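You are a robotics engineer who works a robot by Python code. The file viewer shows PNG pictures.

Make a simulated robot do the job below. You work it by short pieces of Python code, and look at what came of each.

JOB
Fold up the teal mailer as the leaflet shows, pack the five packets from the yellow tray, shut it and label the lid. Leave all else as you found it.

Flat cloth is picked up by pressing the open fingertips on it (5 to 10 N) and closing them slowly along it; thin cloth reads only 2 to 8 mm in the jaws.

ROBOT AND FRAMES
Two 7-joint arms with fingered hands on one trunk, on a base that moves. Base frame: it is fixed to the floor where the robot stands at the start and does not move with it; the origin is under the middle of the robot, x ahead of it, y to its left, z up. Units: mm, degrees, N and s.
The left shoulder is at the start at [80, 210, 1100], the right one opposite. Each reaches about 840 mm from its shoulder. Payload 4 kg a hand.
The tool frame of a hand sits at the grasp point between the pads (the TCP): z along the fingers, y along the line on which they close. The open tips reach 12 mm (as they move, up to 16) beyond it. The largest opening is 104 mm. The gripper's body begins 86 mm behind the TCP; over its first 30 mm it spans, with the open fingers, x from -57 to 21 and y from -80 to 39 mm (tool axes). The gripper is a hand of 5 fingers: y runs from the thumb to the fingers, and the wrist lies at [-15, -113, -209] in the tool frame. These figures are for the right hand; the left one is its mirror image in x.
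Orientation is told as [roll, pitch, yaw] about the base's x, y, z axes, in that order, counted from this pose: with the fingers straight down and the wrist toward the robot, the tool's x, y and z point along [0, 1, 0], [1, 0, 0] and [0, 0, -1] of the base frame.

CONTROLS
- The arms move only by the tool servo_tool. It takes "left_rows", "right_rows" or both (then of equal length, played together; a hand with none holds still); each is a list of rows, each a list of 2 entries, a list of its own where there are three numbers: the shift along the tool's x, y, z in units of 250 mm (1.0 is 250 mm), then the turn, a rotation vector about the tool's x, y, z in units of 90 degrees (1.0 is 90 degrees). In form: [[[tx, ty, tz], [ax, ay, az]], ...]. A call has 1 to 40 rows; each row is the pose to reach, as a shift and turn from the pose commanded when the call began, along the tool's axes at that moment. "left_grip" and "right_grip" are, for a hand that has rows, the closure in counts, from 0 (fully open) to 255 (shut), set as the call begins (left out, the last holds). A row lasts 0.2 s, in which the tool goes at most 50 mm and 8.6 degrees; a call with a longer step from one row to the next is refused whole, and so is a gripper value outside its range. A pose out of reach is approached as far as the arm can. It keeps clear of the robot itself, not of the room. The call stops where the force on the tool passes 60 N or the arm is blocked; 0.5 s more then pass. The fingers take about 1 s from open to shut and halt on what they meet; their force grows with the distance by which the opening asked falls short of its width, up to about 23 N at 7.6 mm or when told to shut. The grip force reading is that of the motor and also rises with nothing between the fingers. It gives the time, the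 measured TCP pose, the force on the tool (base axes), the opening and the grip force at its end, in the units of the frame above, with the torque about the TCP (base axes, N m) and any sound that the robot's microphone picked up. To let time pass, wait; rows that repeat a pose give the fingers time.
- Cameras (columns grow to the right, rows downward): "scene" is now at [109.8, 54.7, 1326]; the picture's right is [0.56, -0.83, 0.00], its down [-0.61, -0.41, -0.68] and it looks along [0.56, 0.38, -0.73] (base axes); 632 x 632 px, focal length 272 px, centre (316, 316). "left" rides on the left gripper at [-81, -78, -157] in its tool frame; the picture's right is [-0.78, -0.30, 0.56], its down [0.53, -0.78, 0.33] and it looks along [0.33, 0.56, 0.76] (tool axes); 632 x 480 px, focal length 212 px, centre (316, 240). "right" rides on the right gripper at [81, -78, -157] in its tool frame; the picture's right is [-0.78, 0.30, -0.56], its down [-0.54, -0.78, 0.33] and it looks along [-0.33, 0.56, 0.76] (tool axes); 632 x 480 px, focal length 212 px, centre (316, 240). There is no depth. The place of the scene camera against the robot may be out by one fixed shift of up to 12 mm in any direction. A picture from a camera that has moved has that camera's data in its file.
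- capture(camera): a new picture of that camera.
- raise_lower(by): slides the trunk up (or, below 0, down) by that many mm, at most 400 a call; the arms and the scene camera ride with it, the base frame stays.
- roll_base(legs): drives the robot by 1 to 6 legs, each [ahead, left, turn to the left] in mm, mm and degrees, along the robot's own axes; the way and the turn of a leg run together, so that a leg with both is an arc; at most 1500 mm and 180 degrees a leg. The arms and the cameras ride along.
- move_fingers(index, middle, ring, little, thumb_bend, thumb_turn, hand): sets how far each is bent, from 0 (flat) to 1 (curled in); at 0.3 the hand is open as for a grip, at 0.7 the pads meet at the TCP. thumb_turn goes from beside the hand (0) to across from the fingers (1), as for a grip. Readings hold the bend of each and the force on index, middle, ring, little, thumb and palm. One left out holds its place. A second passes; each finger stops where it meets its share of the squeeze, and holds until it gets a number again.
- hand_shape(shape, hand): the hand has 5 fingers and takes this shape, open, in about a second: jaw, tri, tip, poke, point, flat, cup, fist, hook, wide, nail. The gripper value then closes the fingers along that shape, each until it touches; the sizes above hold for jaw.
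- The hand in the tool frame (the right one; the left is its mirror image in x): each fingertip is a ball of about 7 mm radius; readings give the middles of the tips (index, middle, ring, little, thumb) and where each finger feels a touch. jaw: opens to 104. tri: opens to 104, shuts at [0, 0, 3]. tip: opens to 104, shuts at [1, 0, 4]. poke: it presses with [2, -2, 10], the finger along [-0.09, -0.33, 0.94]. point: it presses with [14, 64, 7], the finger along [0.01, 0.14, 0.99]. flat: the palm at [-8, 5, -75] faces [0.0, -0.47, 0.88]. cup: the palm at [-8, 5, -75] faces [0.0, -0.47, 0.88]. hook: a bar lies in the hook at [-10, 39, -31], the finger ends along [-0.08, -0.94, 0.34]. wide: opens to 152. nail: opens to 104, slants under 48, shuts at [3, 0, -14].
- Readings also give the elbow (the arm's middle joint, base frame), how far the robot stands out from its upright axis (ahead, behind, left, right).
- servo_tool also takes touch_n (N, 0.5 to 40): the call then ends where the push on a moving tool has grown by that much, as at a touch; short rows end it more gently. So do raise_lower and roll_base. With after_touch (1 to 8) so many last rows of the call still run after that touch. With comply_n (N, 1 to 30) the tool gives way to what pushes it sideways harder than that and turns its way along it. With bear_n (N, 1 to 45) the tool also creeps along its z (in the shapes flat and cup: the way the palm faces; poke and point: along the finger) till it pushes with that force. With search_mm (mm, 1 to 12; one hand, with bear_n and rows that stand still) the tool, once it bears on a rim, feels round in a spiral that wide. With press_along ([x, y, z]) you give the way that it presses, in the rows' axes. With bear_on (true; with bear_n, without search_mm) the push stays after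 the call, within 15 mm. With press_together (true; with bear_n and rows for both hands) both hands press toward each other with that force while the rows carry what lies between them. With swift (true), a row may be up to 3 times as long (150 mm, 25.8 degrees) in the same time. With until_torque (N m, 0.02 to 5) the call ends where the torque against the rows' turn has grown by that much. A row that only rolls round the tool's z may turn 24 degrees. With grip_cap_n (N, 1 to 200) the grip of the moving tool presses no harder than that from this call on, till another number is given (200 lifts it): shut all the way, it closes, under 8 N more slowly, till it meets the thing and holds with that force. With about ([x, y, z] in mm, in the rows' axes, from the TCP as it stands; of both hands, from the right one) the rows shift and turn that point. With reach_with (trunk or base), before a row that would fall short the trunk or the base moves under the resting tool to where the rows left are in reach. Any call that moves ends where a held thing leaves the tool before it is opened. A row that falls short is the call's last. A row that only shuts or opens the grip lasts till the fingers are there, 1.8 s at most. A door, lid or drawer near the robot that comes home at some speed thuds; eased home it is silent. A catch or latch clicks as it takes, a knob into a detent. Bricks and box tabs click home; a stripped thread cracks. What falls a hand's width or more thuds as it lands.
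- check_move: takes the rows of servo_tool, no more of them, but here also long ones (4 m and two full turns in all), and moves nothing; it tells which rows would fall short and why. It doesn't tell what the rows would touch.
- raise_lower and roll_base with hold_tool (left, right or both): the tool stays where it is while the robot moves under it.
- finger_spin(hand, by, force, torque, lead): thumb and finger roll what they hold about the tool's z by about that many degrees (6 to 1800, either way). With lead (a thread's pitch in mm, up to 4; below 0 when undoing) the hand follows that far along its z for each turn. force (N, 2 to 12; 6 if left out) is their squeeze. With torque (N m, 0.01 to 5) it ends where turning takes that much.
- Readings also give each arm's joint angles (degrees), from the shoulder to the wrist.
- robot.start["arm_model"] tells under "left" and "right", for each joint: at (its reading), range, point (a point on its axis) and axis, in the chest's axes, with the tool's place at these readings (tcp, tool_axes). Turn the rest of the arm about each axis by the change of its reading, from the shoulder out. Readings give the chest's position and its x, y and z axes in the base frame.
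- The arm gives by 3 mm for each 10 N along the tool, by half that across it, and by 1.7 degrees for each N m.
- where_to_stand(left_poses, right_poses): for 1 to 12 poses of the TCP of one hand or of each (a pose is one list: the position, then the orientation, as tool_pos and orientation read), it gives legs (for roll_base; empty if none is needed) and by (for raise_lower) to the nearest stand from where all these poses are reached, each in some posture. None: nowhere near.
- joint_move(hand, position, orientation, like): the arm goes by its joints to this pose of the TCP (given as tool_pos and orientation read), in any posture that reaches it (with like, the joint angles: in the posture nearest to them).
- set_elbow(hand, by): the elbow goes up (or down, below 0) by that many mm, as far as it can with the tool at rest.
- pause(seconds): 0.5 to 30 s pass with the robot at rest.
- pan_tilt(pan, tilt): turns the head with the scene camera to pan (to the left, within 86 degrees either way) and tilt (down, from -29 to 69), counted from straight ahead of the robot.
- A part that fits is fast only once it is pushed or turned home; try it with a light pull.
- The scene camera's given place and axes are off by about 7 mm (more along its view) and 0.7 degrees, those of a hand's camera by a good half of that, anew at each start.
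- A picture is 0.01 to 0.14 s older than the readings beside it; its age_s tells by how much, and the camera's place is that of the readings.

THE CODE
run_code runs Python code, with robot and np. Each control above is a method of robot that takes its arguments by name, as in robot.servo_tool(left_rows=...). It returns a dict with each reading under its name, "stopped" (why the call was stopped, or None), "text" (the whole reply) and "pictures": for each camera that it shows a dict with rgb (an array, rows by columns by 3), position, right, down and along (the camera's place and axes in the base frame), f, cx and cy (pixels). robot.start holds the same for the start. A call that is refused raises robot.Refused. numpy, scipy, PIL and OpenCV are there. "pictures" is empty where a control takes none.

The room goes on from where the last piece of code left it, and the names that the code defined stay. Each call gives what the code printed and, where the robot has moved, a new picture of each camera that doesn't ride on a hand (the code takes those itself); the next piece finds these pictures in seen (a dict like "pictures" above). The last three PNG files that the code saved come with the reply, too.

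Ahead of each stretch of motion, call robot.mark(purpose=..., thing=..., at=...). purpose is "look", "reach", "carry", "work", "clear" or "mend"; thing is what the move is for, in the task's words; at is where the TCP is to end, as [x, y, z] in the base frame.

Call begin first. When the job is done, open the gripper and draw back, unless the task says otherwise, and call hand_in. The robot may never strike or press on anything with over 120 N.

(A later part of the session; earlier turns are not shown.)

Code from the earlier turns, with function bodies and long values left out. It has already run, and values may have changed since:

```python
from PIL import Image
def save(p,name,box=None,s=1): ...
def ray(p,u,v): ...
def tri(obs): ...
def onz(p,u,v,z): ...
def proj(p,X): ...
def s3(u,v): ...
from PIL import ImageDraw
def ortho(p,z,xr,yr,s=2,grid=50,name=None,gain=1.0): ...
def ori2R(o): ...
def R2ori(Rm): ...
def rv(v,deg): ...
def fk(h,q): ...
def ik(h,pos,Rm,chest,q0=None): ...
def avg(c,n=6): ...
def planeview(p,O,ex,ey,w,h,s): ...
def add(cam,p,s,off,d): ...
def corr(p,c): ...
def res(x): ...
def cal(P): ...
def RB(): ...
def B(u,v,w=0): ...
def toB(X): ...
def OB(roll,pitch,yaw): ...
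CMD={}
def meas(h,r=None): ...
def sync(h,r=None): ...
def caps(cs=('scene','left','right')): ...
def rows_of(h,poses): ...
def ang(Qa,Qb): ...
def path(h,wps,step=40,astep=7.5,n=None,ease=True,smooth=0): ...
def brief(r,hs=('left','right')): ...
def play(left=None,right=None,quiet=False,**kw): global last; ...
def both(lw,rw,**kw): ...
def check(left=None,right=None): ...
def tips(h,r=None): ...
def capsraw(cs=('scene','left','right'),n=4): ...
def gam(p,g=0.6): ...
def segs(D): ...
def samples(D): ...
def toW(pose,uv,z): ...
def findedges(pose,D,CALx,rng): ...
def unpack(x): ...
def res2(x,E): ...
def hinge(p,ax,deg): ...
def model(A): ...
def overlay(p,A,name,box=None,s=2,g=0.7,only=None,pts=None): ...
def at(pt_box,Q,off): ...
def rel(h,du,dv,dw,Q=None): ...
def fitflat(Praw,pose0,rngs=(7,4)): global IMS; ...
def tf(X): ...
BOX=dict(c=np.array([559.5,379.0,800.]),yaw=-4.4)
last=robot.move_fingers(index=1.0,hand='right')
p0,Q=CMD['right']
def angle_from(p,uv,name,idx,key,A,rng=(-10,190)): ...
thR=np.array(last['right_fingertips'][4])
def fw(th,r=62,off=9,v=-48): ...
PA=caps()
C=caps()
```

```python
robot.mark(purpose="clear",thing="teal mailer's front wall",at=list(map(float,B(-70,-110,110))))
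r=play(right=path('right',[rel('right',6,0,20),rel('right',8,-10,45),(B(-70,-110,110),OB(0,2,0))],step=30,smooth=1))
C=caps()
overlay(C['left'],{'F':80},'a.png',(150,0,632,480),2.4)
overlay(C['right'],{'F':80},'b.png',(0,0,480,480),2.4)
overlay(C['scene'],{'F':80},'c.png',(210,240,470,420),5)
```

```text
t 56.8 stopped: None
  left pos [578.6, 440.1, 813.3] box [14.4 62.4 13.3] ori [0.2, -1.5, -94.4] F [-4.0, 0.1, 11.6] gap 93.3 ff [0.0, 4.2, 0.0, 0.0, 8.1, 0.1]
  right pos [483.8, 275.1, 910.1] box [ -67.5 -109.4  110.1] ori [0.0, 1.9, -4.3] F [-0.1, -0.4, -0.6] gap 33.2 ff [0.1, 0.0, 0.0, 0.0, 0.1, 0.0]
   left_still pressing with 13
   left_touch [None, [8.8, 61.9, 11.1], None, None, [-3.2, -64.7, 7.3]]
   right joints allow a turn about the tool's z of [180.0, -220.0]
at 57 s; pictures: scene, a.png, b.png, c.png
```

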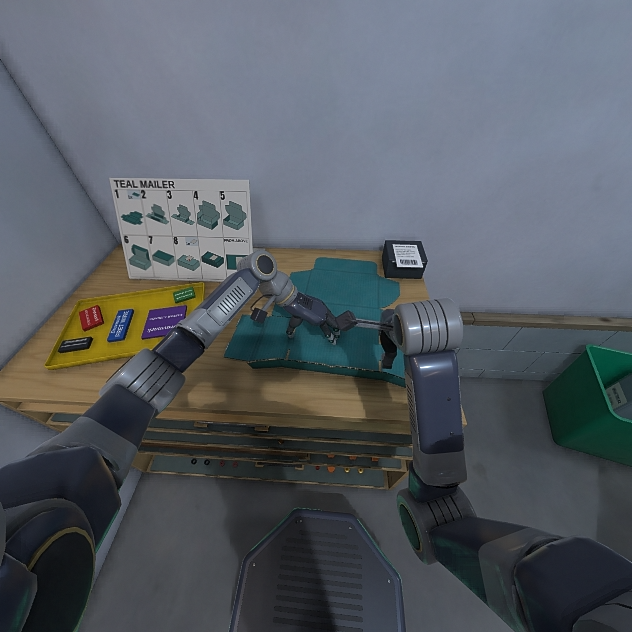

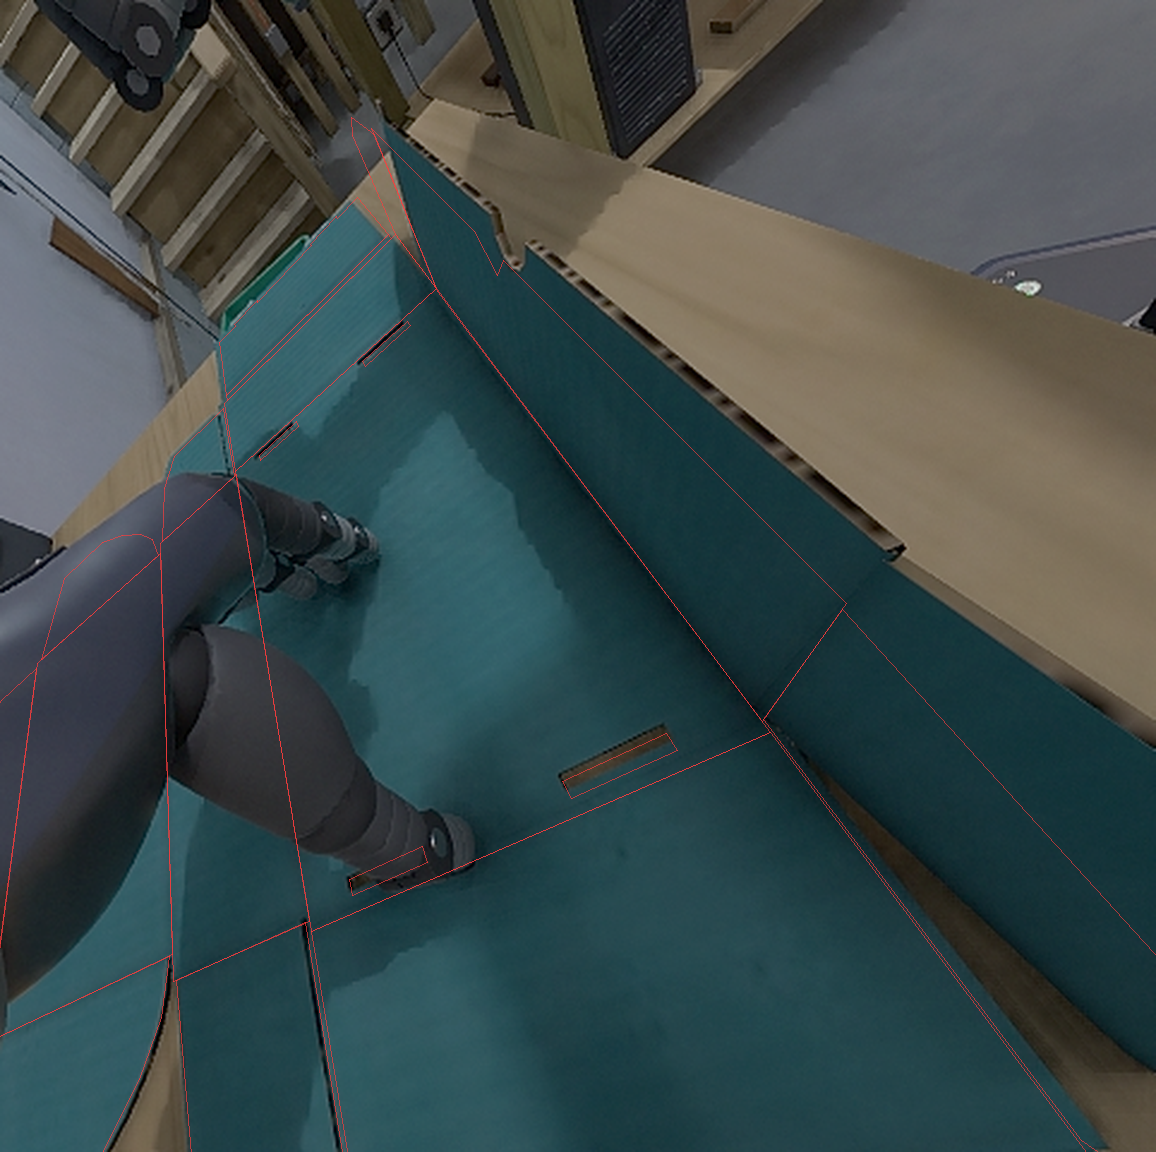

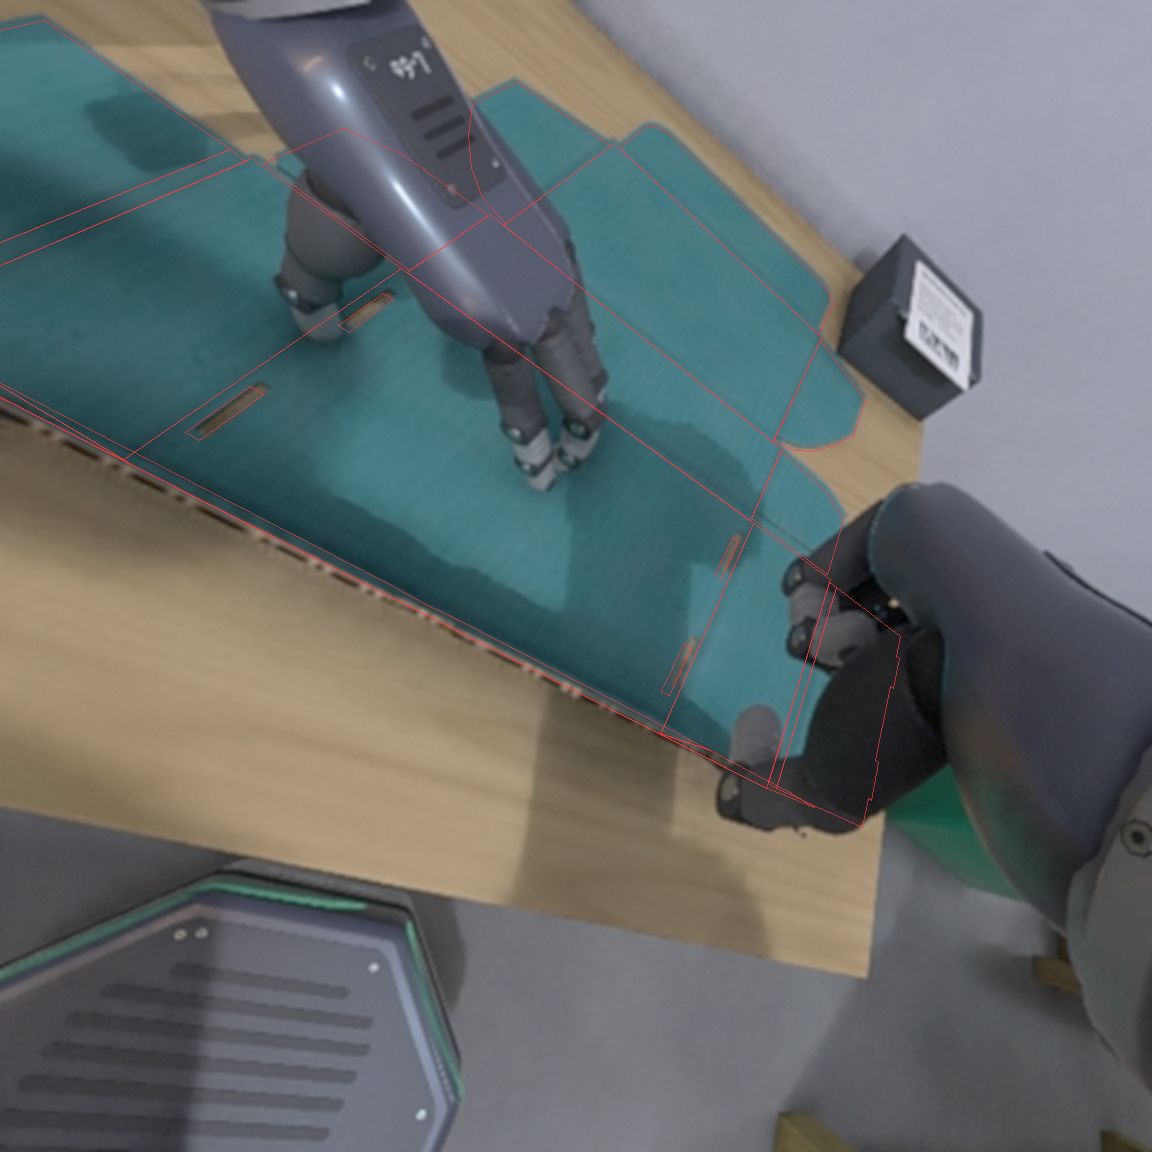

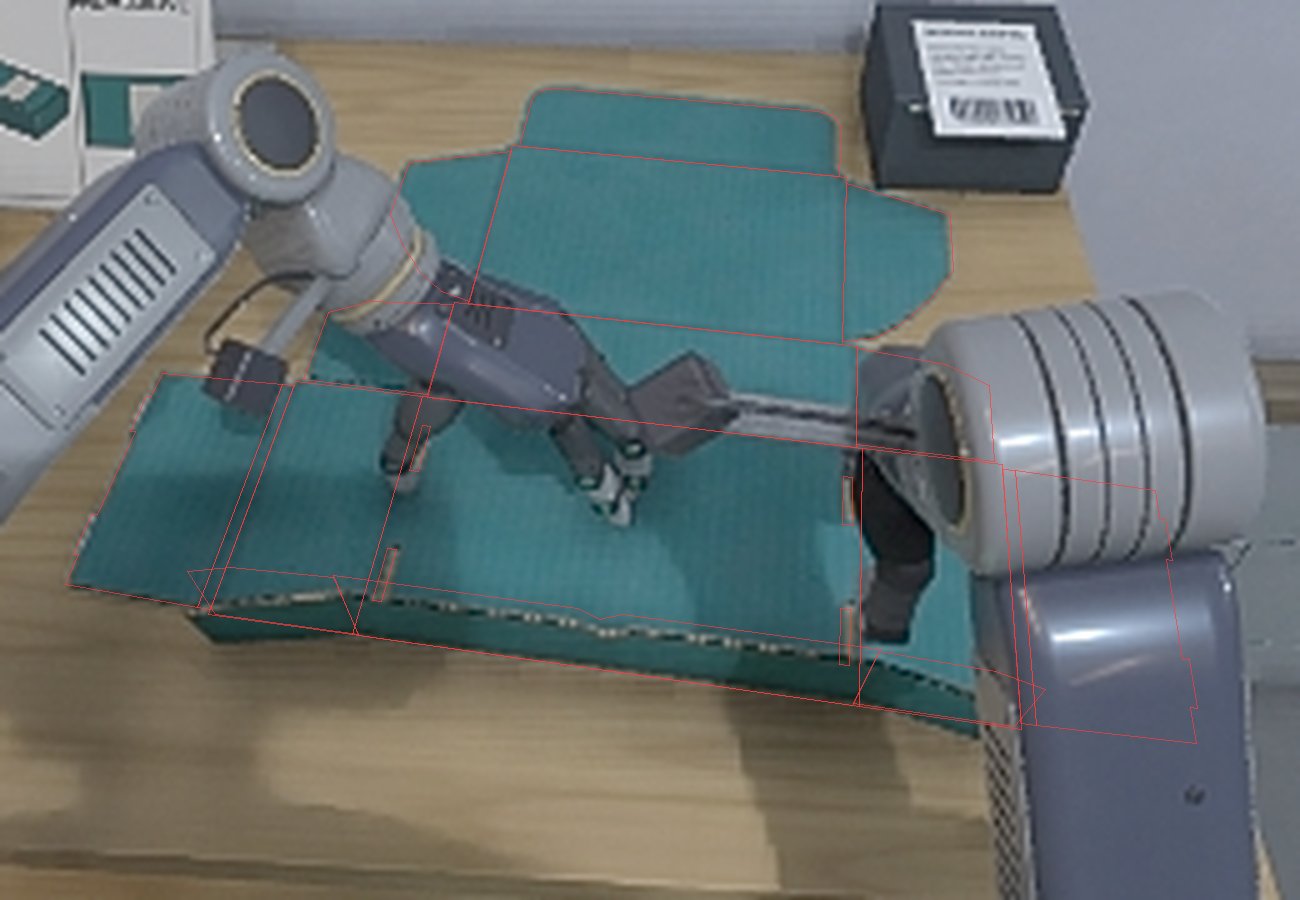

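```python
MCP=np.array([[8,29,-76],[-11,29,-79],[-28,27,-79],[-44,22,-82.]])
LEN=np.array([[43,25.5,17],[45,26.5,18],[43,25,17],[35,20,16.]])
def finger(i,tip,cpl=.7):
    m=MCP[i];l=LEN[i];d=np.array(tip[1:])-m[1:];D_=np.linalg.norm(d)
    def ch(b):
        a=np.array([0,b,b*(1+cpl)]);return np.cumsum(np.c_[-np.sin(a),np.cos(a)]*l[:,None],0)
    bs=np.linspace(0,2.0,101);ds=np.array([np.linalg.norm(ch(b)[-1]) for b in bs]);b=bs[np.argmin(abs(ds-D_))]
    c=ch(b);z=c[:,0]+1j*c[:,1];z=z*((d[0]+1j*d[1])/z[-1])
    xs=m[0]+(tip[0]-m[0])*np.cumsum(l)/l.sum()
    return [m]+[np.array([xs[k],m[1]+z[k].real,m[2]+z[k].imag]) for k in range(3)]
CMC=np.array([0,-32,-98.])
def thumb(tip):
    tip=np.array(tip,float);l=np.array([46,32,22.]);d=tip-CMC;D_=np.linalg.norm(d);e1=d/D_
    o=np.array([.25,-1,0.]) if tip[0]<20 else np.array([1,-1,0.]);e2=o-e1*(o@e1);e2/=np.linalg.norm(e2)
    def ch(b):
        a=np.array([0,.35*b,1.35*b]);return np.cumsum((np.cos(a)-1j*np.sin(a))*l)
    bs=np.linspace(0,1.8,91);b=bs[np.argmin([abs(abs(ch(b)[-1])-D_) for b in bs])];z=ch(b);z=z*(D_/z[-1])
    return [CMC]+[CMC+e1*q.real+e2*q.imag for q in z]
def handcaps(h,ft):
    ft=np.array(ft,float).copy()
    if h=='left': ft[:,0]*=-1
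    Cp=[]
    for i in range(4):
        J=finger(i,ft[i]);Cp+=[('f%d.%d'%(i,k),J[k],J[k+1],[9.5,8.5,7.3][k]) for k in range(3)]
    J=thumb(ft[4]);Cp+=[('t.%d'%k,J[k],J[k+1],[17,11,8.3][k]) for k in range(3)]
    for x,x2 in((8,-2),(-17,-15),(-43,-28)): Cp.append(('palm',np.array([x,22,-84.]),np.array([x2,-35,-122.]),16))
    Cp.append(('ring',np.array([-15,-58,-137.]),np.array([-15,-85,-172.]),36))
    Cp.append(('wrist',np.array([-30,-113,-209.]),np.array([0,-113,-209.]),48))
    Cp.append(('cam',np.array([88,-89,-172.]),np.array([88,-89,-172.1]),27))
    Cp.append(('brk',np.array([10,-85,-170.]),np.array([88,-89,-172.]),9))
    if h=='left': Cp=[(n,a*[-1,1,1],b*[-1,1,1],r_) for n,a,b,r_ in Cp]
    return Cp
def spheres(h,ft):
    S_=[];N_=[]
    for n,a,b,r_ in handcaps(h,ft):
        k=max(2,int(np.linalg.norm(b-a)/(r_*.6))+1)
        for t in np.linspace(0,1,k): S_.append(np.r_[a+(b-a)*t,r_]);N_.append(n)
    return np.array(S_),np.array(N_)
def drawhand(p,hs,name,box=None,s=2):
    im=Image.fromarray(gam(p,.6).astype(np.uint8));box=box or(0,0,im.width,im.height)
    im=im.crop(box);im=im.resize((int(im.width*s),int(im.height*s)),Image.LANCZOS);d=ImageDraw.Draw(im,'RGBA')
    for h in hs:
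        p0,Q0=meas(h)
        for n,a,b,r_ in handcaps(h,last[h+'_fingertips']):
            uv=[]
            for X in(p0+Q0@a,p0+Q0@b):
                w=(X-p['position'])@p['along']
                if w<r_+20: continue
                u,v=(proj(p,X)-box[:2])*s;rr=r_*p['f']/w*s;uv.append((u,v));d.ellipse([u-rr,v-rr,u+rr,v+rr],outline=(255,255,0,150))
            if len(uv)==2: d.line(uv,fill=(255,60,60,220))
    im.save(name)
drawhand(C['right'],['left','right'],'a.png',(60,0,460,380),3)
drawhand(C['scene'],['left','right'],'b.png',(220,235,480,400),5)
drawhand(C['left'],['left'],'c.png',(100,150,400,400),4)
```

```text
at 57 s; pictures: a.png, b.png, c.png
```

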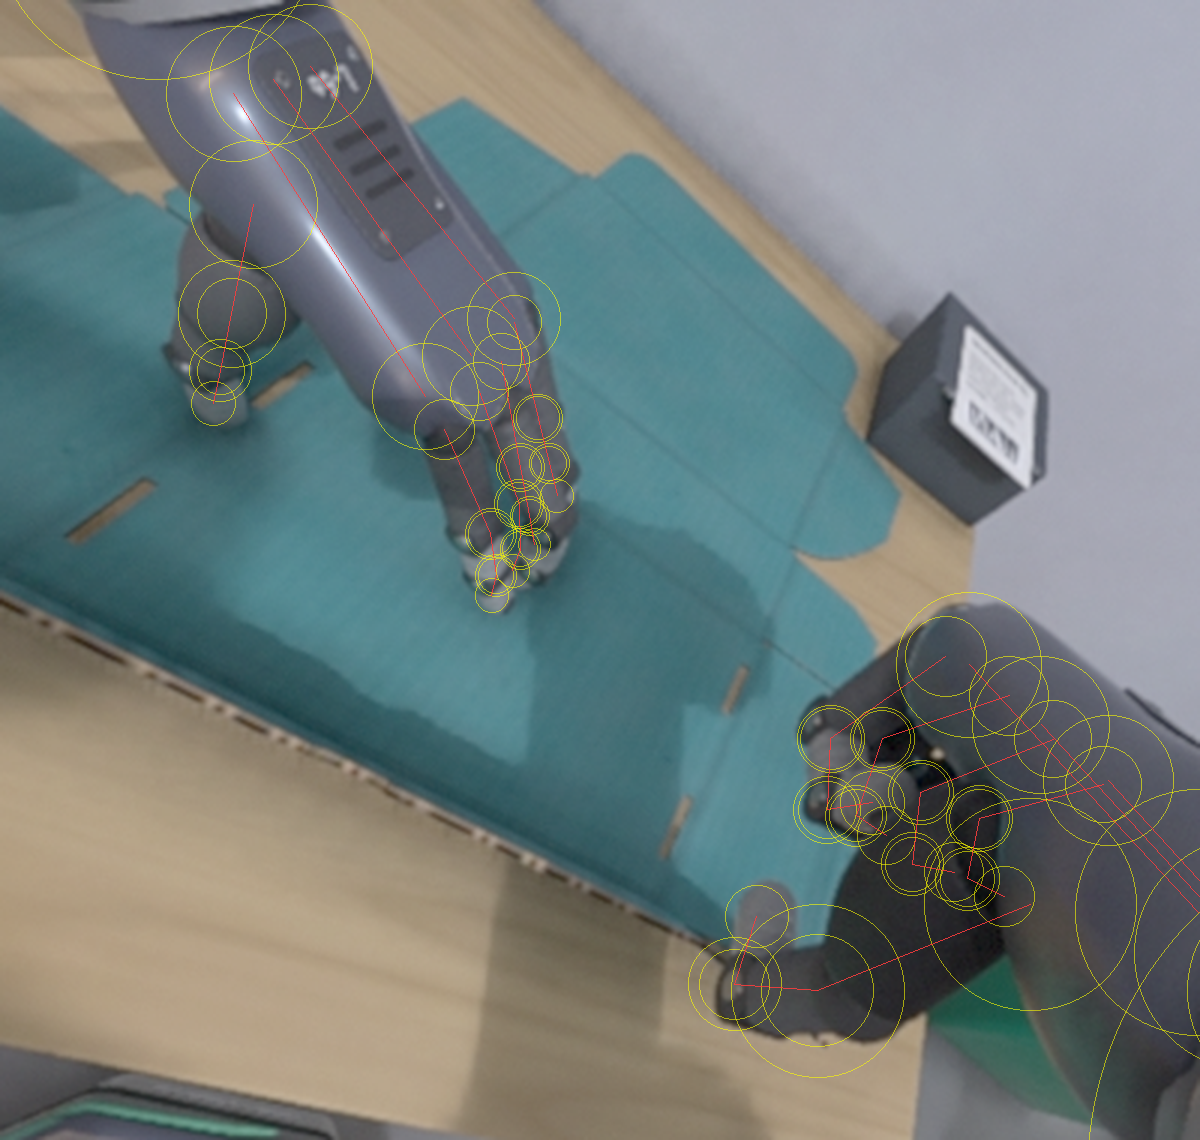

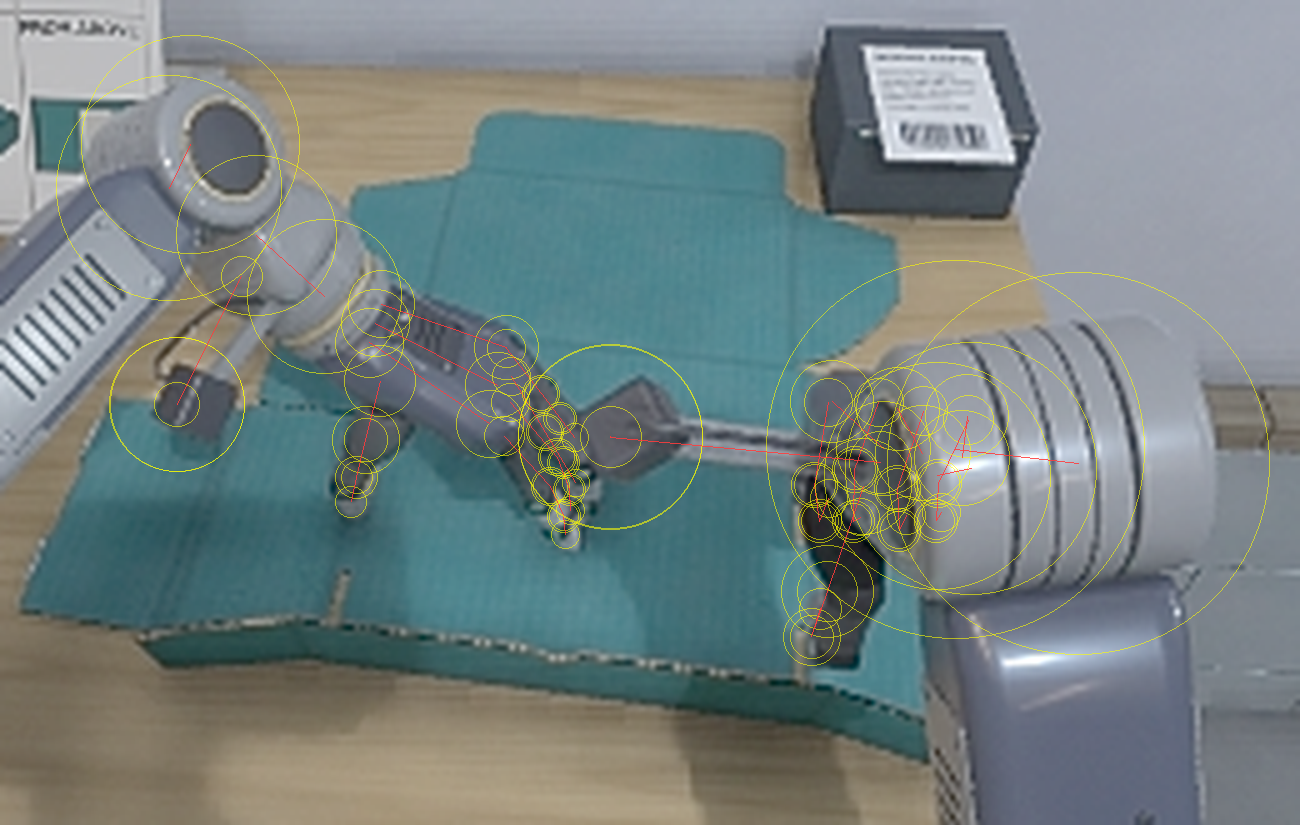

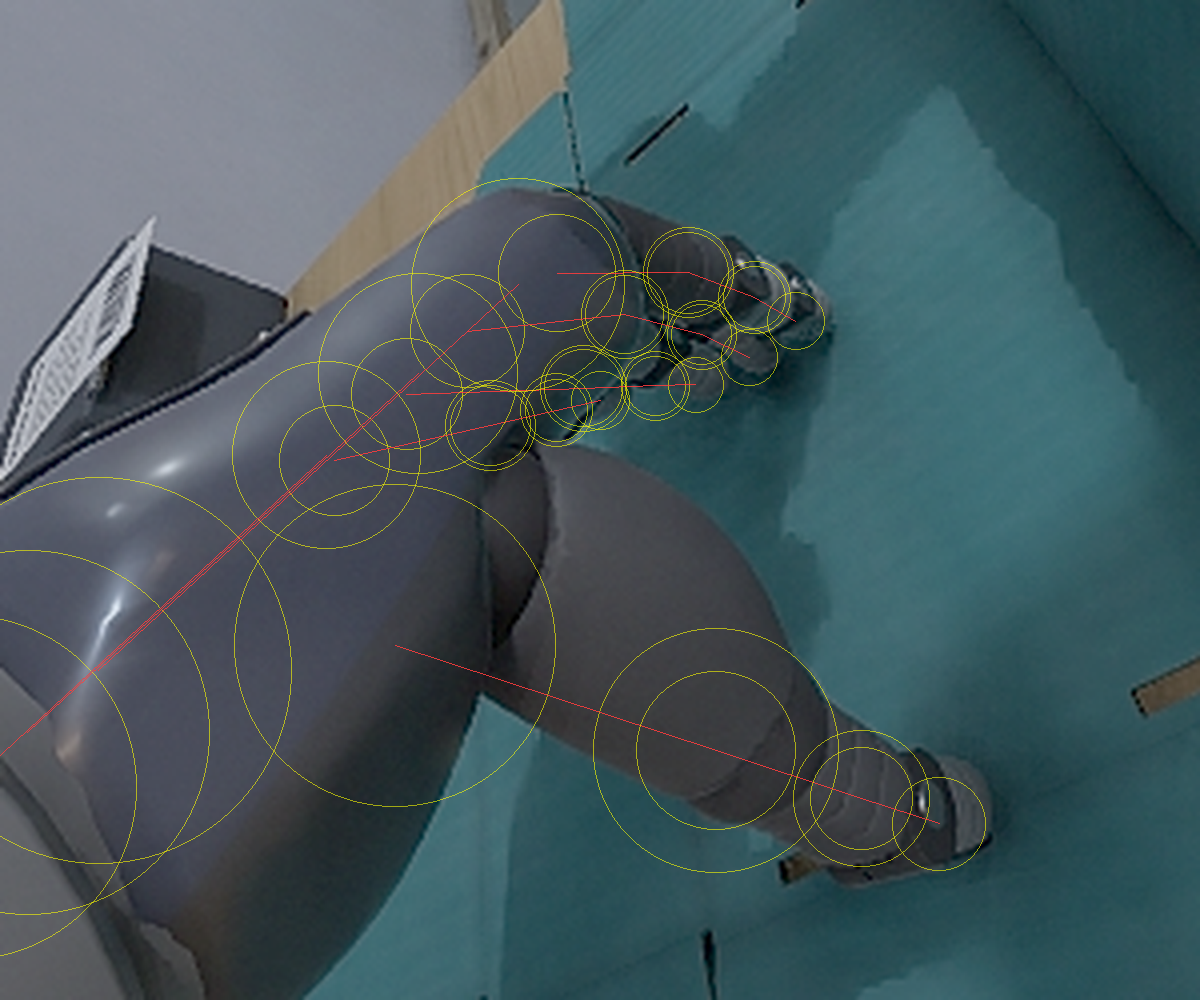

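```python
MCP=np.array([[12,30,-76],[-9,31,-79],[-28,29,-79],[-45,24,-82.]]);CMC=np.array([0,-27,-93.])
def handcaps(h,ft):
    ft=np.array(ft,float).copy()
    if h=='left': ft[:,0]*=-1
    Cp=[]
    for i in range(4):
        J=finger(i,ft[i]);Cp+=[('f%d.%d'%(i,k),J[k],J[k+1],[9.5,8.5,7.3][k]) for k in range(3)]
    J=thumb(ft[4]);Cp+=[('t.%d'%k,J[k],J[k+1],[15,10.5,8.3][k]) for k in range(3)]
    for x,x2 in((8,-2),(-17,-15),(-43,-28)): Cp.append(('palm',np.array([x,22,-84.]),np.array([x2,-35,-122.]),16))
    Cp.append(('ring',np.array([-15,-58,-137.]),np.array([-15,-85,-172.]),33))
    Cp.append(('wrist',np.array([-30,-113,-209.]),np.array([0,-113,-209.]),42))
    Cp.append(('cam',np.array([85,-83,-164.]),np.array([85,-83,-164.1]),23))
    Cp.append(('brk',np.array([10,-72,-155.]),np.array([85,-83,-164.]),9))
    if h=='left': Cp=[(n,a*[-1,1,1],b*[-1,1,1],r_) for n,a,b,r_ in Cp]
    return Cp
def polydist(X,Pn):
    n=np.cross(Pn[1]-Pn[0],Pn[-1]-Pn[0]);n/=np.linalg.norm(n);e1=(Pn[1]-Pn[0])/np.linalg.norm(Pn[1]-Pn[0]);e2=np.cross(n,e1)
    h=(X-Pn[0])@n;q=np.c_[(X-Pn[0])@e1,(X-Pn[0])@e2];V=np.c_[(Pn-Pn[0])@e1,(Pn-Pn[0])@e2];W=np.roll(V,-1,0)
    dv=W-V;t=np.clip(((q[:,None]-V)*dv).sum(2)/(dv**2).sum(1),0,1);d=np.linalg.norm(q[:,None]-V-t[...,None]*dv,axis=2).min(1)
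    cr=((V[:,1]>q[:,None,1])!=(W[:,1]>q[:,None,1]))&(q[:,None,0]<V[:,0]+(q[:,None,1]-V[:,1])*dv[:,0]/np.where(abs(dv[:,1])<1e-9,1e-9,dv[:,1]))
    d[cr.sum(1)%2==1]=0;return np.hypot(d,h)-1
RT=rv([0,0,1],1.53);T0=np.array([387.3,88.7,0])
def boxdist(X,lo,hi):
    q=(X-T0)@RT;d=np.maximum(np.array(lo)-q,q-np.array(hi));return np.linalg.norm(np.maximum(d,0),axis=1)+np.minimum(d.max(1),0)
OBST={'table':([0,0,0],[620,1118,800]),'disp':([462,8,800],[600,135,876]),'label':([429,29,872],[550,106,877])}
def world(h,pose,ft):
    S_,N_=spheres(h,ft) if not isinstance(ft,tuple) else ft
    return pose[0]+S_[:,:3]@pose[1].T,S_[:,3],N_
def clear(h,pose,ft,A,lim=8,other=None,skip=()):
    X,r_,N_=world(h,pose,ft);Xb=toB(X);out=[]
    def rep(nm,d):
        for part in dict.fromkeys(N_[d<lim]): out.append((round(float(d[N_==part].min())),str(part),nm))
    for n,Pn in model(A).items():
        if not n.startswith('slot') and n not in skip: rep(n,polydist(Xb,Pn)-r_)
    for n,(lo,hi) in OBST.items():
        if n not in skip: rep(n,boxdist(X,lo,hi)-r_)
    if other is not None:
        X2,r2,N2=world(*other);d=np.linalg.norm(X[:,None]-X2,axis=2)-r_[:,None]-r2
        if d.min()<lim+12:
            i,j=np.unravel_index(d.argmin(),d.shape);out.append((round(float(d.min())),str(N_[i]),'other '+str(N2[j])))
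    return sorted(out)
JAW=np.array([[6,59,3],[-11,59,4],[-28,60,0],[-43,57,-19],[0,-60,2.]])
def mir(ft): return np.array(ft,float)*[-1,1,1]
BOXnow=dict(BOX);BOX=dict(c=np.array([436,186,800.]),yaw=1.5)
ftA=JAW.copy();ftA[4]=[45,-5,-55]
def kpose(K,beta=0,tilt=6,roll=5,r=64,v=-108,tip=JAW[0]):
    k=np.radians(K);t=np.array([np.cos(k),0,np.sin(k)]);n=np.array([-np.sin(k),0,np.cos(k)]);vv=np.array([0,1.,0])
    Ht=np.array([[1,0,0],[0,.6045,.7966],[0,-.7966,.6045]]).T
    W=np.stack([t,vv,n],1)@rv([0,0,1],beta)@rv([1,0,0],tilt)@rv([0,1,0],-roll)
    Qb=W@Ht.T;c=np.array([79,0,1.])+r*t+v*vv-8.3*n
    return at(c,RB()@Qb,tip)
for K,be in((0,0),(20,0),(45,8),(70,15),(90,20),(115,25),(138,25)):
    ps=kpose(K,be,v=-108 if K<20 else -104);print(K,ps[0],R2ori(ps[1]),clear('right',ps,ftA,{'F':74,'K':K}))
for ch in([22,382,1160],[22,190,1160],[22,190,1080],[60,190,1080],[60,140,1080],[60,190,1000]):
    print(ch);q=None
    for K,be in((0,0),(45,8),(90,20),(138,25)):
        ps=kpose(K,be);best=None
        for q0 in ([q] if q is not None else [[20,50,-60,50,80,-90,j] for j in(-120,0,120)]+[[20,50,0,50,-90,90,j] for j in(-120,0,120)]):
            o=ik('right',ps[0],ps[1],np.array(ch,float),q0)
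            if q is None: print('    cand',o[0],round(o[1],1))
            if best is None or o[1]<best[1]-.1: best=o
        q=best[0];print('  ',K,best[0],round(best[1],1),best[2])
BOX=BOXnow
print(last['right_joint angles'])
```

```text
0 [573.  39. 833.] [172.8  46.6  85.7] [(0, 'f0.2', 'K'), (1, 'f1.2', 'K'), (4, 'f1.2', 'table'), (5, 'f0.2', 'table'), (6, 'f0.2', 'EKr'), (6, 'f2.2', 'K'), (6, 'f2.2', 'table'), (7, 'f0.2', 'L'), (8, 'f1.2', 'EKr')]
20 [558.7  42.7 849.5] [145.9  41.2  66.9] [(0, 'f0.2', 'K'), (1, 'f1.2', 'K'), (2, 'f2.2', 'table'), (4, 'f1.2', 'table'), (6, 'f2.2', 'K'), (7, 'f0.2', 'L')]
45 [538.7  41.2 866.1] [116.2  32.1  55.7] [(0, 'f0.2', 'K'), (1, 'f1.2', 'K'), (6, 'f2.2', 'K'), (7, 'f0.2', 'L')]
70 [511.2  40.3 873.4] [90.5 20.6 48. ] [(0, 'f0.2', 'K'), (1, 'f1.2', 'K'), (3, 't.2', 'Wr'), (6, 'f2.2', 'K'), (6, 't.1', 'Wr'), (7, 'f0.2', 'L'), (7, 'f2.2', 'EKr'), (8, 'f1.2', 'EKr')]
90 [486.9  40.  870.2] [72.3  9.7 44.1] [(-5, 't.2', 'Wr'), (0, 'f0.2', 'K'), (1, 'f1.2', 'K'), (3, 't.1', 'Wr'), (6, 'f2.2', 'EKr'), (6, 'f2.2', 'K'), (7, 'f0.2', 'L'), (7, 'f1.2', 'EKr')]
115 [459.   39.8 853.6] [52.1 -5.8 42.3] [(-7, 't.2', 'Wr'), (0, 'f0.2', 'K'), (1, 'f1.2', 'K'), (2, 't.1', 'Wr'), (6, 'f1.2', 'EKr'), (6, 'f2.2', 'EKr'), (6, 'f2.2', 'K'), (7, 'f0.2', 'L'), (7, 't.0', 'Wr')]
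138 [443.2  39.4 826.1] [ 36.  -22.8  46.3] [(-7, 't.2', 'Wr'), (0, 'f0.2', 'K'), (1, 'f1.2', 'K'), (2, 't.1', 'Wr'), (6, 'f1.2', 'EKr'), (6, 'f2.2', 'EKr'), (6, 'f2.2', 'K'), (7, 'f0.2', 'L'), (7, 't.0', 'Wr')]
[22, 382, 1160]
    cand [  42.5   56.8  -77.     2.   -32.5  112.1 -128.8] 76.1
    cand [  42.1   56.3  -44.4    2.   115.2 -112.5   51.6] 76.1
    cand [  42.1   56.3  -44.4    2.   115.3 -112.5   51.6] 76.1
    cand [  42.5   56.8  -77.4    2.   -32.1  112.1 -128.8] 76.1
    cand [  42.5   56.8  -77.4    2.   -32.1  112.1 -128.8] 76.1
    cand [  41.2   56.1   45.1    2.  -164.   111.9  172. ] 212.0
   0 [  42.5   56.8  -77.     2.   -32.5  112.1 -128.8] 76.1 [270.4 -11.6 992.1]
   45 [  42.2   63.3  -80.3    5.   -38.3  115.  -172. ] 76.7 [ 284.3  -22.9 1022. ]
   90 [  56.2   49.8  -37.3   53.6  -90.   113.6 -172. ] 108.1 [211.9 -18.  954.1]
   138 [  61.7   84.1 -146.2   48.7 -164.   -84.5  -99.2] 0.0 [ 232.2  -99.2 1145.6]
[22, 190, 1160]
    cand [  22.1   51.5  -69.6    2.   -30.   105.9 -132.2] 21.4
    cand [  21.3   51.   -20.5    2.   101.5 -106.6   48.3] 21.4
    cand [  21.3   51.   -20.4    2.   101.4 -106.6   48.3] 21.4
    cand [  22.1   51.5  -69.5    2.   -30.   105.9 -132.2] 21.4
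    cand [  22.1   51.5  -69.4    2.   -30.2  105.9 -132.2] 21.4
    cand [  20.    45.5   70.4    2.  -164.   103.1  172. ] 191.4
   0 [  22.1   51.5  -69.6    2.   -30.   105.9 -132.2] 21.4 [ 306.8 -125.3  968.2]
   45 [  20.1   57.1  -18.1    3.6  -89.8  112.1 -172. ] 16.3 [ 324.8 -110.   981.2]
   90 [  41.2   40.4  -40.3   64.7  -90.   101.3 -172. ] 49.7 [ 229.2 -151.5  921.7]
   138 [  53.1   89.1 -143.6   81.4 -152.7  -51.  -106.2] 0.0 [ 270.7 -268.7 1171. ]
[22, 190, 1080]
    cand [  30.8   54.9  -73.6   18.9  -27.2  103.1 -122.2] 0.0
    cand [  25.6   49.8  -30.3   18.9  113.8 -107.9   62.5] 0.0
    cand [  25.6   49.8  -30.3   18.9  113.8 -107.9   62.5] 0.0
    cand [  30.8   54.9  -73.6   18.9  -27.2  103.1 -122.2] 0.0
    cand [  30.8   54.9  -73.6   18.9  -27.2  103.1 -122.2] 0.0
    cand [  43.6   78.2 -147.    73.3   62.    66.3  172. ] 137.5
   0 [  30.8   54.9  -73.6   18.9  -27.2  103.1 -122.2] 0.0 [ 298.6 -161.7  903.2]
   45 [  28.9   61.   -67.4   20.2  -39.4  108.9 -160.8] 0.0 [ 317.7 -162.6  928.2]
   90 [  32.8   44.6  -24.6   63.3  -90.   110.8 -172. ] 15.0 [ 261.9 -135.3  853.7]
   138 [  75.7   76.7 -104.3  116.4  -90.    30.5 -172. ] 93.4 [ 153.8 -310.3 1015.4]
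[60, 190, 1080]
    cand [  44.    50.4  -79.2   37.5  -29.8   96.5 -119.1] 0.0
    cand [  38.    42.   -46.7   37.5  123.1 -103.    67.9] 0.0
    cand [  38.    42.   -46.7   37.5  123.1 -103.    67.9] 0.0
    cand [  44.    50.4  -79.2   37.5  -29.8   96.5 -119.1] 0.0
    cand [  44.    50.4  -79.2   37.5  -29.8   96.5 -119.1] 0.0
    cand [  47.1   77.3 -147.    76.    56.1   67.4  172. ] 127.1
   0 [  44.    50.4  -79.2   37.5  -29.8   96.5 -119.1] 0.0 [ 289.3 -194.4  886. ]
   45 [  40.9   55.5  -71.    39.5  -41.   103.  -155.5] 0.0 [ 310.  -195.2  904.9]
   90 [  35.3   38.9  -23.7   70.9  -90.   113.9 -172. ] 3.8 [ 275.7 -128.5  835.1]
   138 [  61.9  102.5 -138.9   98.6 -153.6  -48.2 -102.6] 0.0 [ 262.5 -283.4 1159.4]
[60, 140, 1080]
    cand [  41.7   46.6  -75.6   43.6  -33.9   89.6 -116.9] 0.0
    cand [ 33.9  37.7 -43.7  43.6 120.4 -97.1  70.1] 0.0
    cand [ 33.9  37.7 -43.7  43.6 120.4 -97.1  70.1] 0.0
    cand [  41.7   46.6  -75.6   43.6  -33.9   89.6 -116.9] 0.0
    cand [  41.7   46.6  -75.6   43.6  -33.9   89.6 -116.9] 0.0
    cand [  40.9   77.5 -147.    77.8   61.4   65.1  172. ] 112.4
   0 [  41.7   46.6  -75.6   43.6  -33.9   89.6 -116.9] 0.0 [ 285.7 -228.4  870.3]
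   45 [  37.9   51.7  -67.    45.4  -45.1   96.8 -152.1] 0.0 [ 308.8 -227.6  888.1]
   90 [  46.6   45.5  -55.6   74.3  -72.6   94.5 -172. ] 0.0 [ 267.8 -232.4  861.7]
   138 [  70.    87.1 -119.2  121.9  -90.     7.7 -172. ] 69.0 [ 224.1 -359.6 1074.4]
[60, 190, 1000]
    cand [  51.8   54.7  -79.3   54.5  -28.5   89.7 -107.3] 0.0
    cand [ 44.2  42.9 -48.6  54.5 126.5 -98.3  82.6] 0.0
    cand [ 44.2  42.9 -48.6  54.5 126.5 -98.3  82.6] 0.0
    cand [  51.8   54.7  -79.3   54.5  -28.5   89.7 -107.3] 0.0
    cand [  51.8   54.7  -79.3   54.5  -28.5   89.7 -107.3] 0.0
    cand [  47.5   89.1 -147.    88.    64.    67.9  172. ] 126.5
   0 [  51.8   54.7  -79.3   54.5  -28.5   89.7 -107.3] 0.0 [ 272.9 -224.1  823.5]
   45 [  46.1   60.7  -70.9   52.3  -36.3   98.9 -143.9] 0.0 [ 303.8 -220.5  847.3]
   90 [  53.5   59.6  -60.2   75.2  -57.7   96.1 -167.1] 0.0 [ 275.2 -235.6  839.6]
   138 [  60.5   40.   -45.3  114.6  -90.    95.3 -172. ] 67.7 [ 215.6 -186.7  761. ]
[-21.6, 26.2, 2.7, 113.7, -15.0, -106.4, 14.7]
at 57 s; pictures: none, as the robot has not moved
```

```python
def chain(h,poses,ch,q0,head=0,pr=True):
    q=np.array(q0,float);Rh=rv([0,0,1],head);ch=np.array(ch,float);out=[]
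    for p,Q in poses:
        q,e,el=ik(h,Rh.T@(p-ch),Rh.T@Q,np.zeros(3),q);out.append((q,e,Rh@el+ch))
        if pr: print('   ',q,round(e,1),Rh@el+ch)
    return out
for bx in(dict(c=np.array([436,186,800.]),yaw=1.5),dict(c=np.array([440,205,800.]),yaw=-8)):
  BOX=bx;print(bx,B(143,-121),B(376,107),B(376,-107),B(281,178),B(-79,-124))
  for ch in([22,190,1080],[50,170,1060],[50,170,1000]):
    print(ch)
    chain('right',[kpose(K,be) for K,be in((0,0),(45,5),(90,12),(138,15))],ch,[30,45,-40,30,115,-100,65])
    chain('left',[(B(16,62,13),OB(0,-2,-90)),(B(-30,225,13),OB(0,-2,-90))],ch,last['left_joint angles'])
BOX=BOXnow
```

```text
{'c': array([436., 186., 800.]), 'yaw': 1.5} [582.1  68.8 800. ] [809.1 302.8 800. ] [814.7  88.9 800. ] [712.2 371.3 800. ] [360.3  60.  800. ]
[22, 190, 1080]
    [  25.6   49.8  -30.3   18.9  113.8 -107.9   62.5] 0.0 [ 292.3 -124.7  873.3]
    [  27.8   55.2  -42.8   23.3  120.1 -110.3   22.8] 0.0 [ 304.1 -144.4  896.8]
    [ 45.6  54.4 -62.3  53.7 123.7 -97.3  -7.4] 0.0 [ 254.3 -204.3  897.8]
    [ 65.4  41.6 -67.5  79.1 112.8 -85.8 -45.5] 0.0 [ 164.  -205.   850.5]
    [ 44.   65.8 -81.5  96.7  92.  -70.5 -41.9] 0.0 [282.2 602.1 955.6]
    [ 75.4  70.1 -87.6 102.3 106.  -78.7 -64.6] 0.0 [151.6 676.2 978.1]
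[50, 170, 1060]
    [  35.9   41.7  -44.3   41.6  122.5 -100.    71.9] 0.0 [ 273.  -163.3  826.5]
    [  37.1   49.2  -52.3   44.   126.1 -102.7   31.8] 0.0 [ 293.4 -186.2  854.8]
    [ 51.1  51.7 -64.8  66.7 123.5 -93.2  -0.6] 0.0 [ 258.7 -231.8  867.3]
    [ 70.5  38.6 -70.   89.4 110.5 -84.6 -39.2] 0.0 [ 171.4 -219.   821.1]
    [ 50.5  68.5 -82.4 104.1  95.1 -71.4 -39.8] 0.0 [289.6 605.8 948.8]
    [ 82.3  73.1 -87.  106.8 110.1 -81.  -65.8] 0.0 [146.7 665.3 972.9]
[50, 170, 1000]
    [ 39.9  42.6 -45.4  53.6 124.6 -96.6  82.7] 0.0 [ 266.9 -175.7  769.6]
    [  39.5   51.4  -50.7   53.3  128.3 -100.6   41.9] 0.0 [ 293.  -197.5  803. ]
    [ 50.7  55.8 -60.5  71.7 125.9 -93.3   8.2] 0.0 [ 268.4 -240.2  823.3]
    [ 67.5  44.  -64.3  94.5 113.9 -84.3 -29.7] 0.0 [ 188.9 -234.9  777.8]
    [ 48.5  76.1 -75.1 104.6 102.2 -75.3 -35.1] 0.0 [305.7 608.5 924.4]
    [ 80.1  77.7 -76.9 107.3 116.3 -86.9 -59.7] 0.0 [159.  669.6 932.8]
{'c': array([440., 205., 800.]), 'yaw': -8} [564.8  65.3 800. ] [827.2 258.6 800. ] [797.4  46.7 800. ] [743.  342.2 800. ] [344.5  93.2 800. ]
[22, 190, 1080]
    [ 40.6  36.  -41.2  45.6 118.6 -94.9  71. ] 0.0 [ 216.3 -137.9  828.4]
    [ 43.   43.4 -50.3  48.9 122.1 -97.1  31.9] 0.0 [ 233.9 -166.9  853.4]
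    [ 57.1  45.1 -63.5  71.4 117.3 -88.2   1.2] 0.0 [ 197.3 -204.3  861.9]
    [ 72.9  25.  -61.5  93.5  96.5 -86.9 -36.8] 0.0 [ 118.4 -139.5  804. ]
    [ 41.8  68.3 -80.5  88.6  99.9 -75.7 -56.4] 0.0 [293.8 598.1 967.2]
    [ 66.   73.6 -85.7  87.  111.6 -85.2 -78.6] 0.0 [198.4 669.1 994.9]
[50, 170, 1060]
    [ 48.7  30.2 -48.4  60.3 118.4 -90.6  77.2] 0.0 [ 209.1 -156.   794. ]
    [ 49.8  38.9 -55.2  62.9 121.8 -92.7  38.4] 0.0 [ 231.7 -189.1  819.4]
    [ 61.9  42.3 -66.   82.3 115.6 -85.8   7.6] 0.0 [ 204.4 -222.8  832.5]
    [ 72.4  16.8 -55.9 102.9  90.1 -92.7 -31.2] 0.0 [ 135.6 -118.6  769.4]
    [ 48.3  70.7 -81.5  96.2 102.8 -76.4 -54.2] 0.0 [300.7 602.5 959.3]
    [ 72.6  76.5 -85.9  92.  115.  -87.  -79. ] 0.0 [196.1 662.5 989.7]
[50, 170, 1000]
    [ 50.7  31.7 -47.8  70.6 118.9 -88.   87.7] 0.0 [ 209.4 -163.7  737.6]
    [ 50.2  41.5 -52.2  71.  122.8 -91.1  48.4] 0.0 [ 237.6 -197.2  767.2]
    [ 59.9  47.1 -60.8  87.3 118.2 -85.6  16.9] 0.0 [ 220.2 -234.4  788.5]
    [ 73.3  29.2 -60.5 108.3  99.2 -85.2 -20.1] 0.0 [ 151.4 -178.1  733.1]
    [ 46.8  77.7 -75.1  96.7 109.  -80.4 -49.5] 0.0 [313.6 604.7 932.4]
    [ 71.6  82.3 -79.   92.5 120.8 -91.7 -74. ] 0.0 [203.  666.2 957. ]
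at 57 s; pictures: none, as the robot has not moved
```

```python
def drag(h,c,yaw,step=22,**kw):
    sync(h);p0,Q0=CMD[h];Rn=rv([0,0,1],yaw);c=np.array([c[0],c[1],800.])
    p1=c+Rn@toB(p0);Q1=Rn@RB().T@Q0
    r=play(**{h:path(h,[(p1,Q1)],step=step)},**kw);BOX.update(c=c,yaw=yaw);return r
robot.mark(purpose="carry",thing="teal mailer, to the table's edge",at=[450,248,813])
r=drag('left',(436,379),1.5,bear_n=13,bear_on=True)
Pr=capsraw(n=2);C=cal(Pr)
ps=fitflat(Pr,[436,379,1.5],rngs=(8,6,4))
overlay(C['scene'],{'F':74},'a.png',(200,240,480,470),4)
overlay(C['left'],{'F':74},'b.png',None,2)
```

```text
t 59.5 stopped: None
  left pos [451.0, 441.9, 812.5] box [-113.    54.4   12.5] ori [0.7, -1.7, -88.8] F [5.5, 0.1, 15.8] gap 93.4 ff [0.0, 6.4, 0.1, 0.0, 9.7, 0.1]
  right pos [484.8, 274.4, 910.2] box [ -66.5 -110.   110.2] ori [-0.1, 1.9, -4.3] F [0.7, -0.3, 0.1] gap 33.2 ff [0.1, 0.1, 0.0, 0.0, 0.0, 0.0]
   left_still pressing with 13
   left_touch [None, [7.9, 60.9, 11.3], None, None, [-1.0, -63.0, 6.8]]
   left joints allow a turn about the tool's z of [140.0, -130.0]
fit [468.2 382.7   5.2] 127 0.31
at 60 s; pictures: scene, a.png, b.png
```

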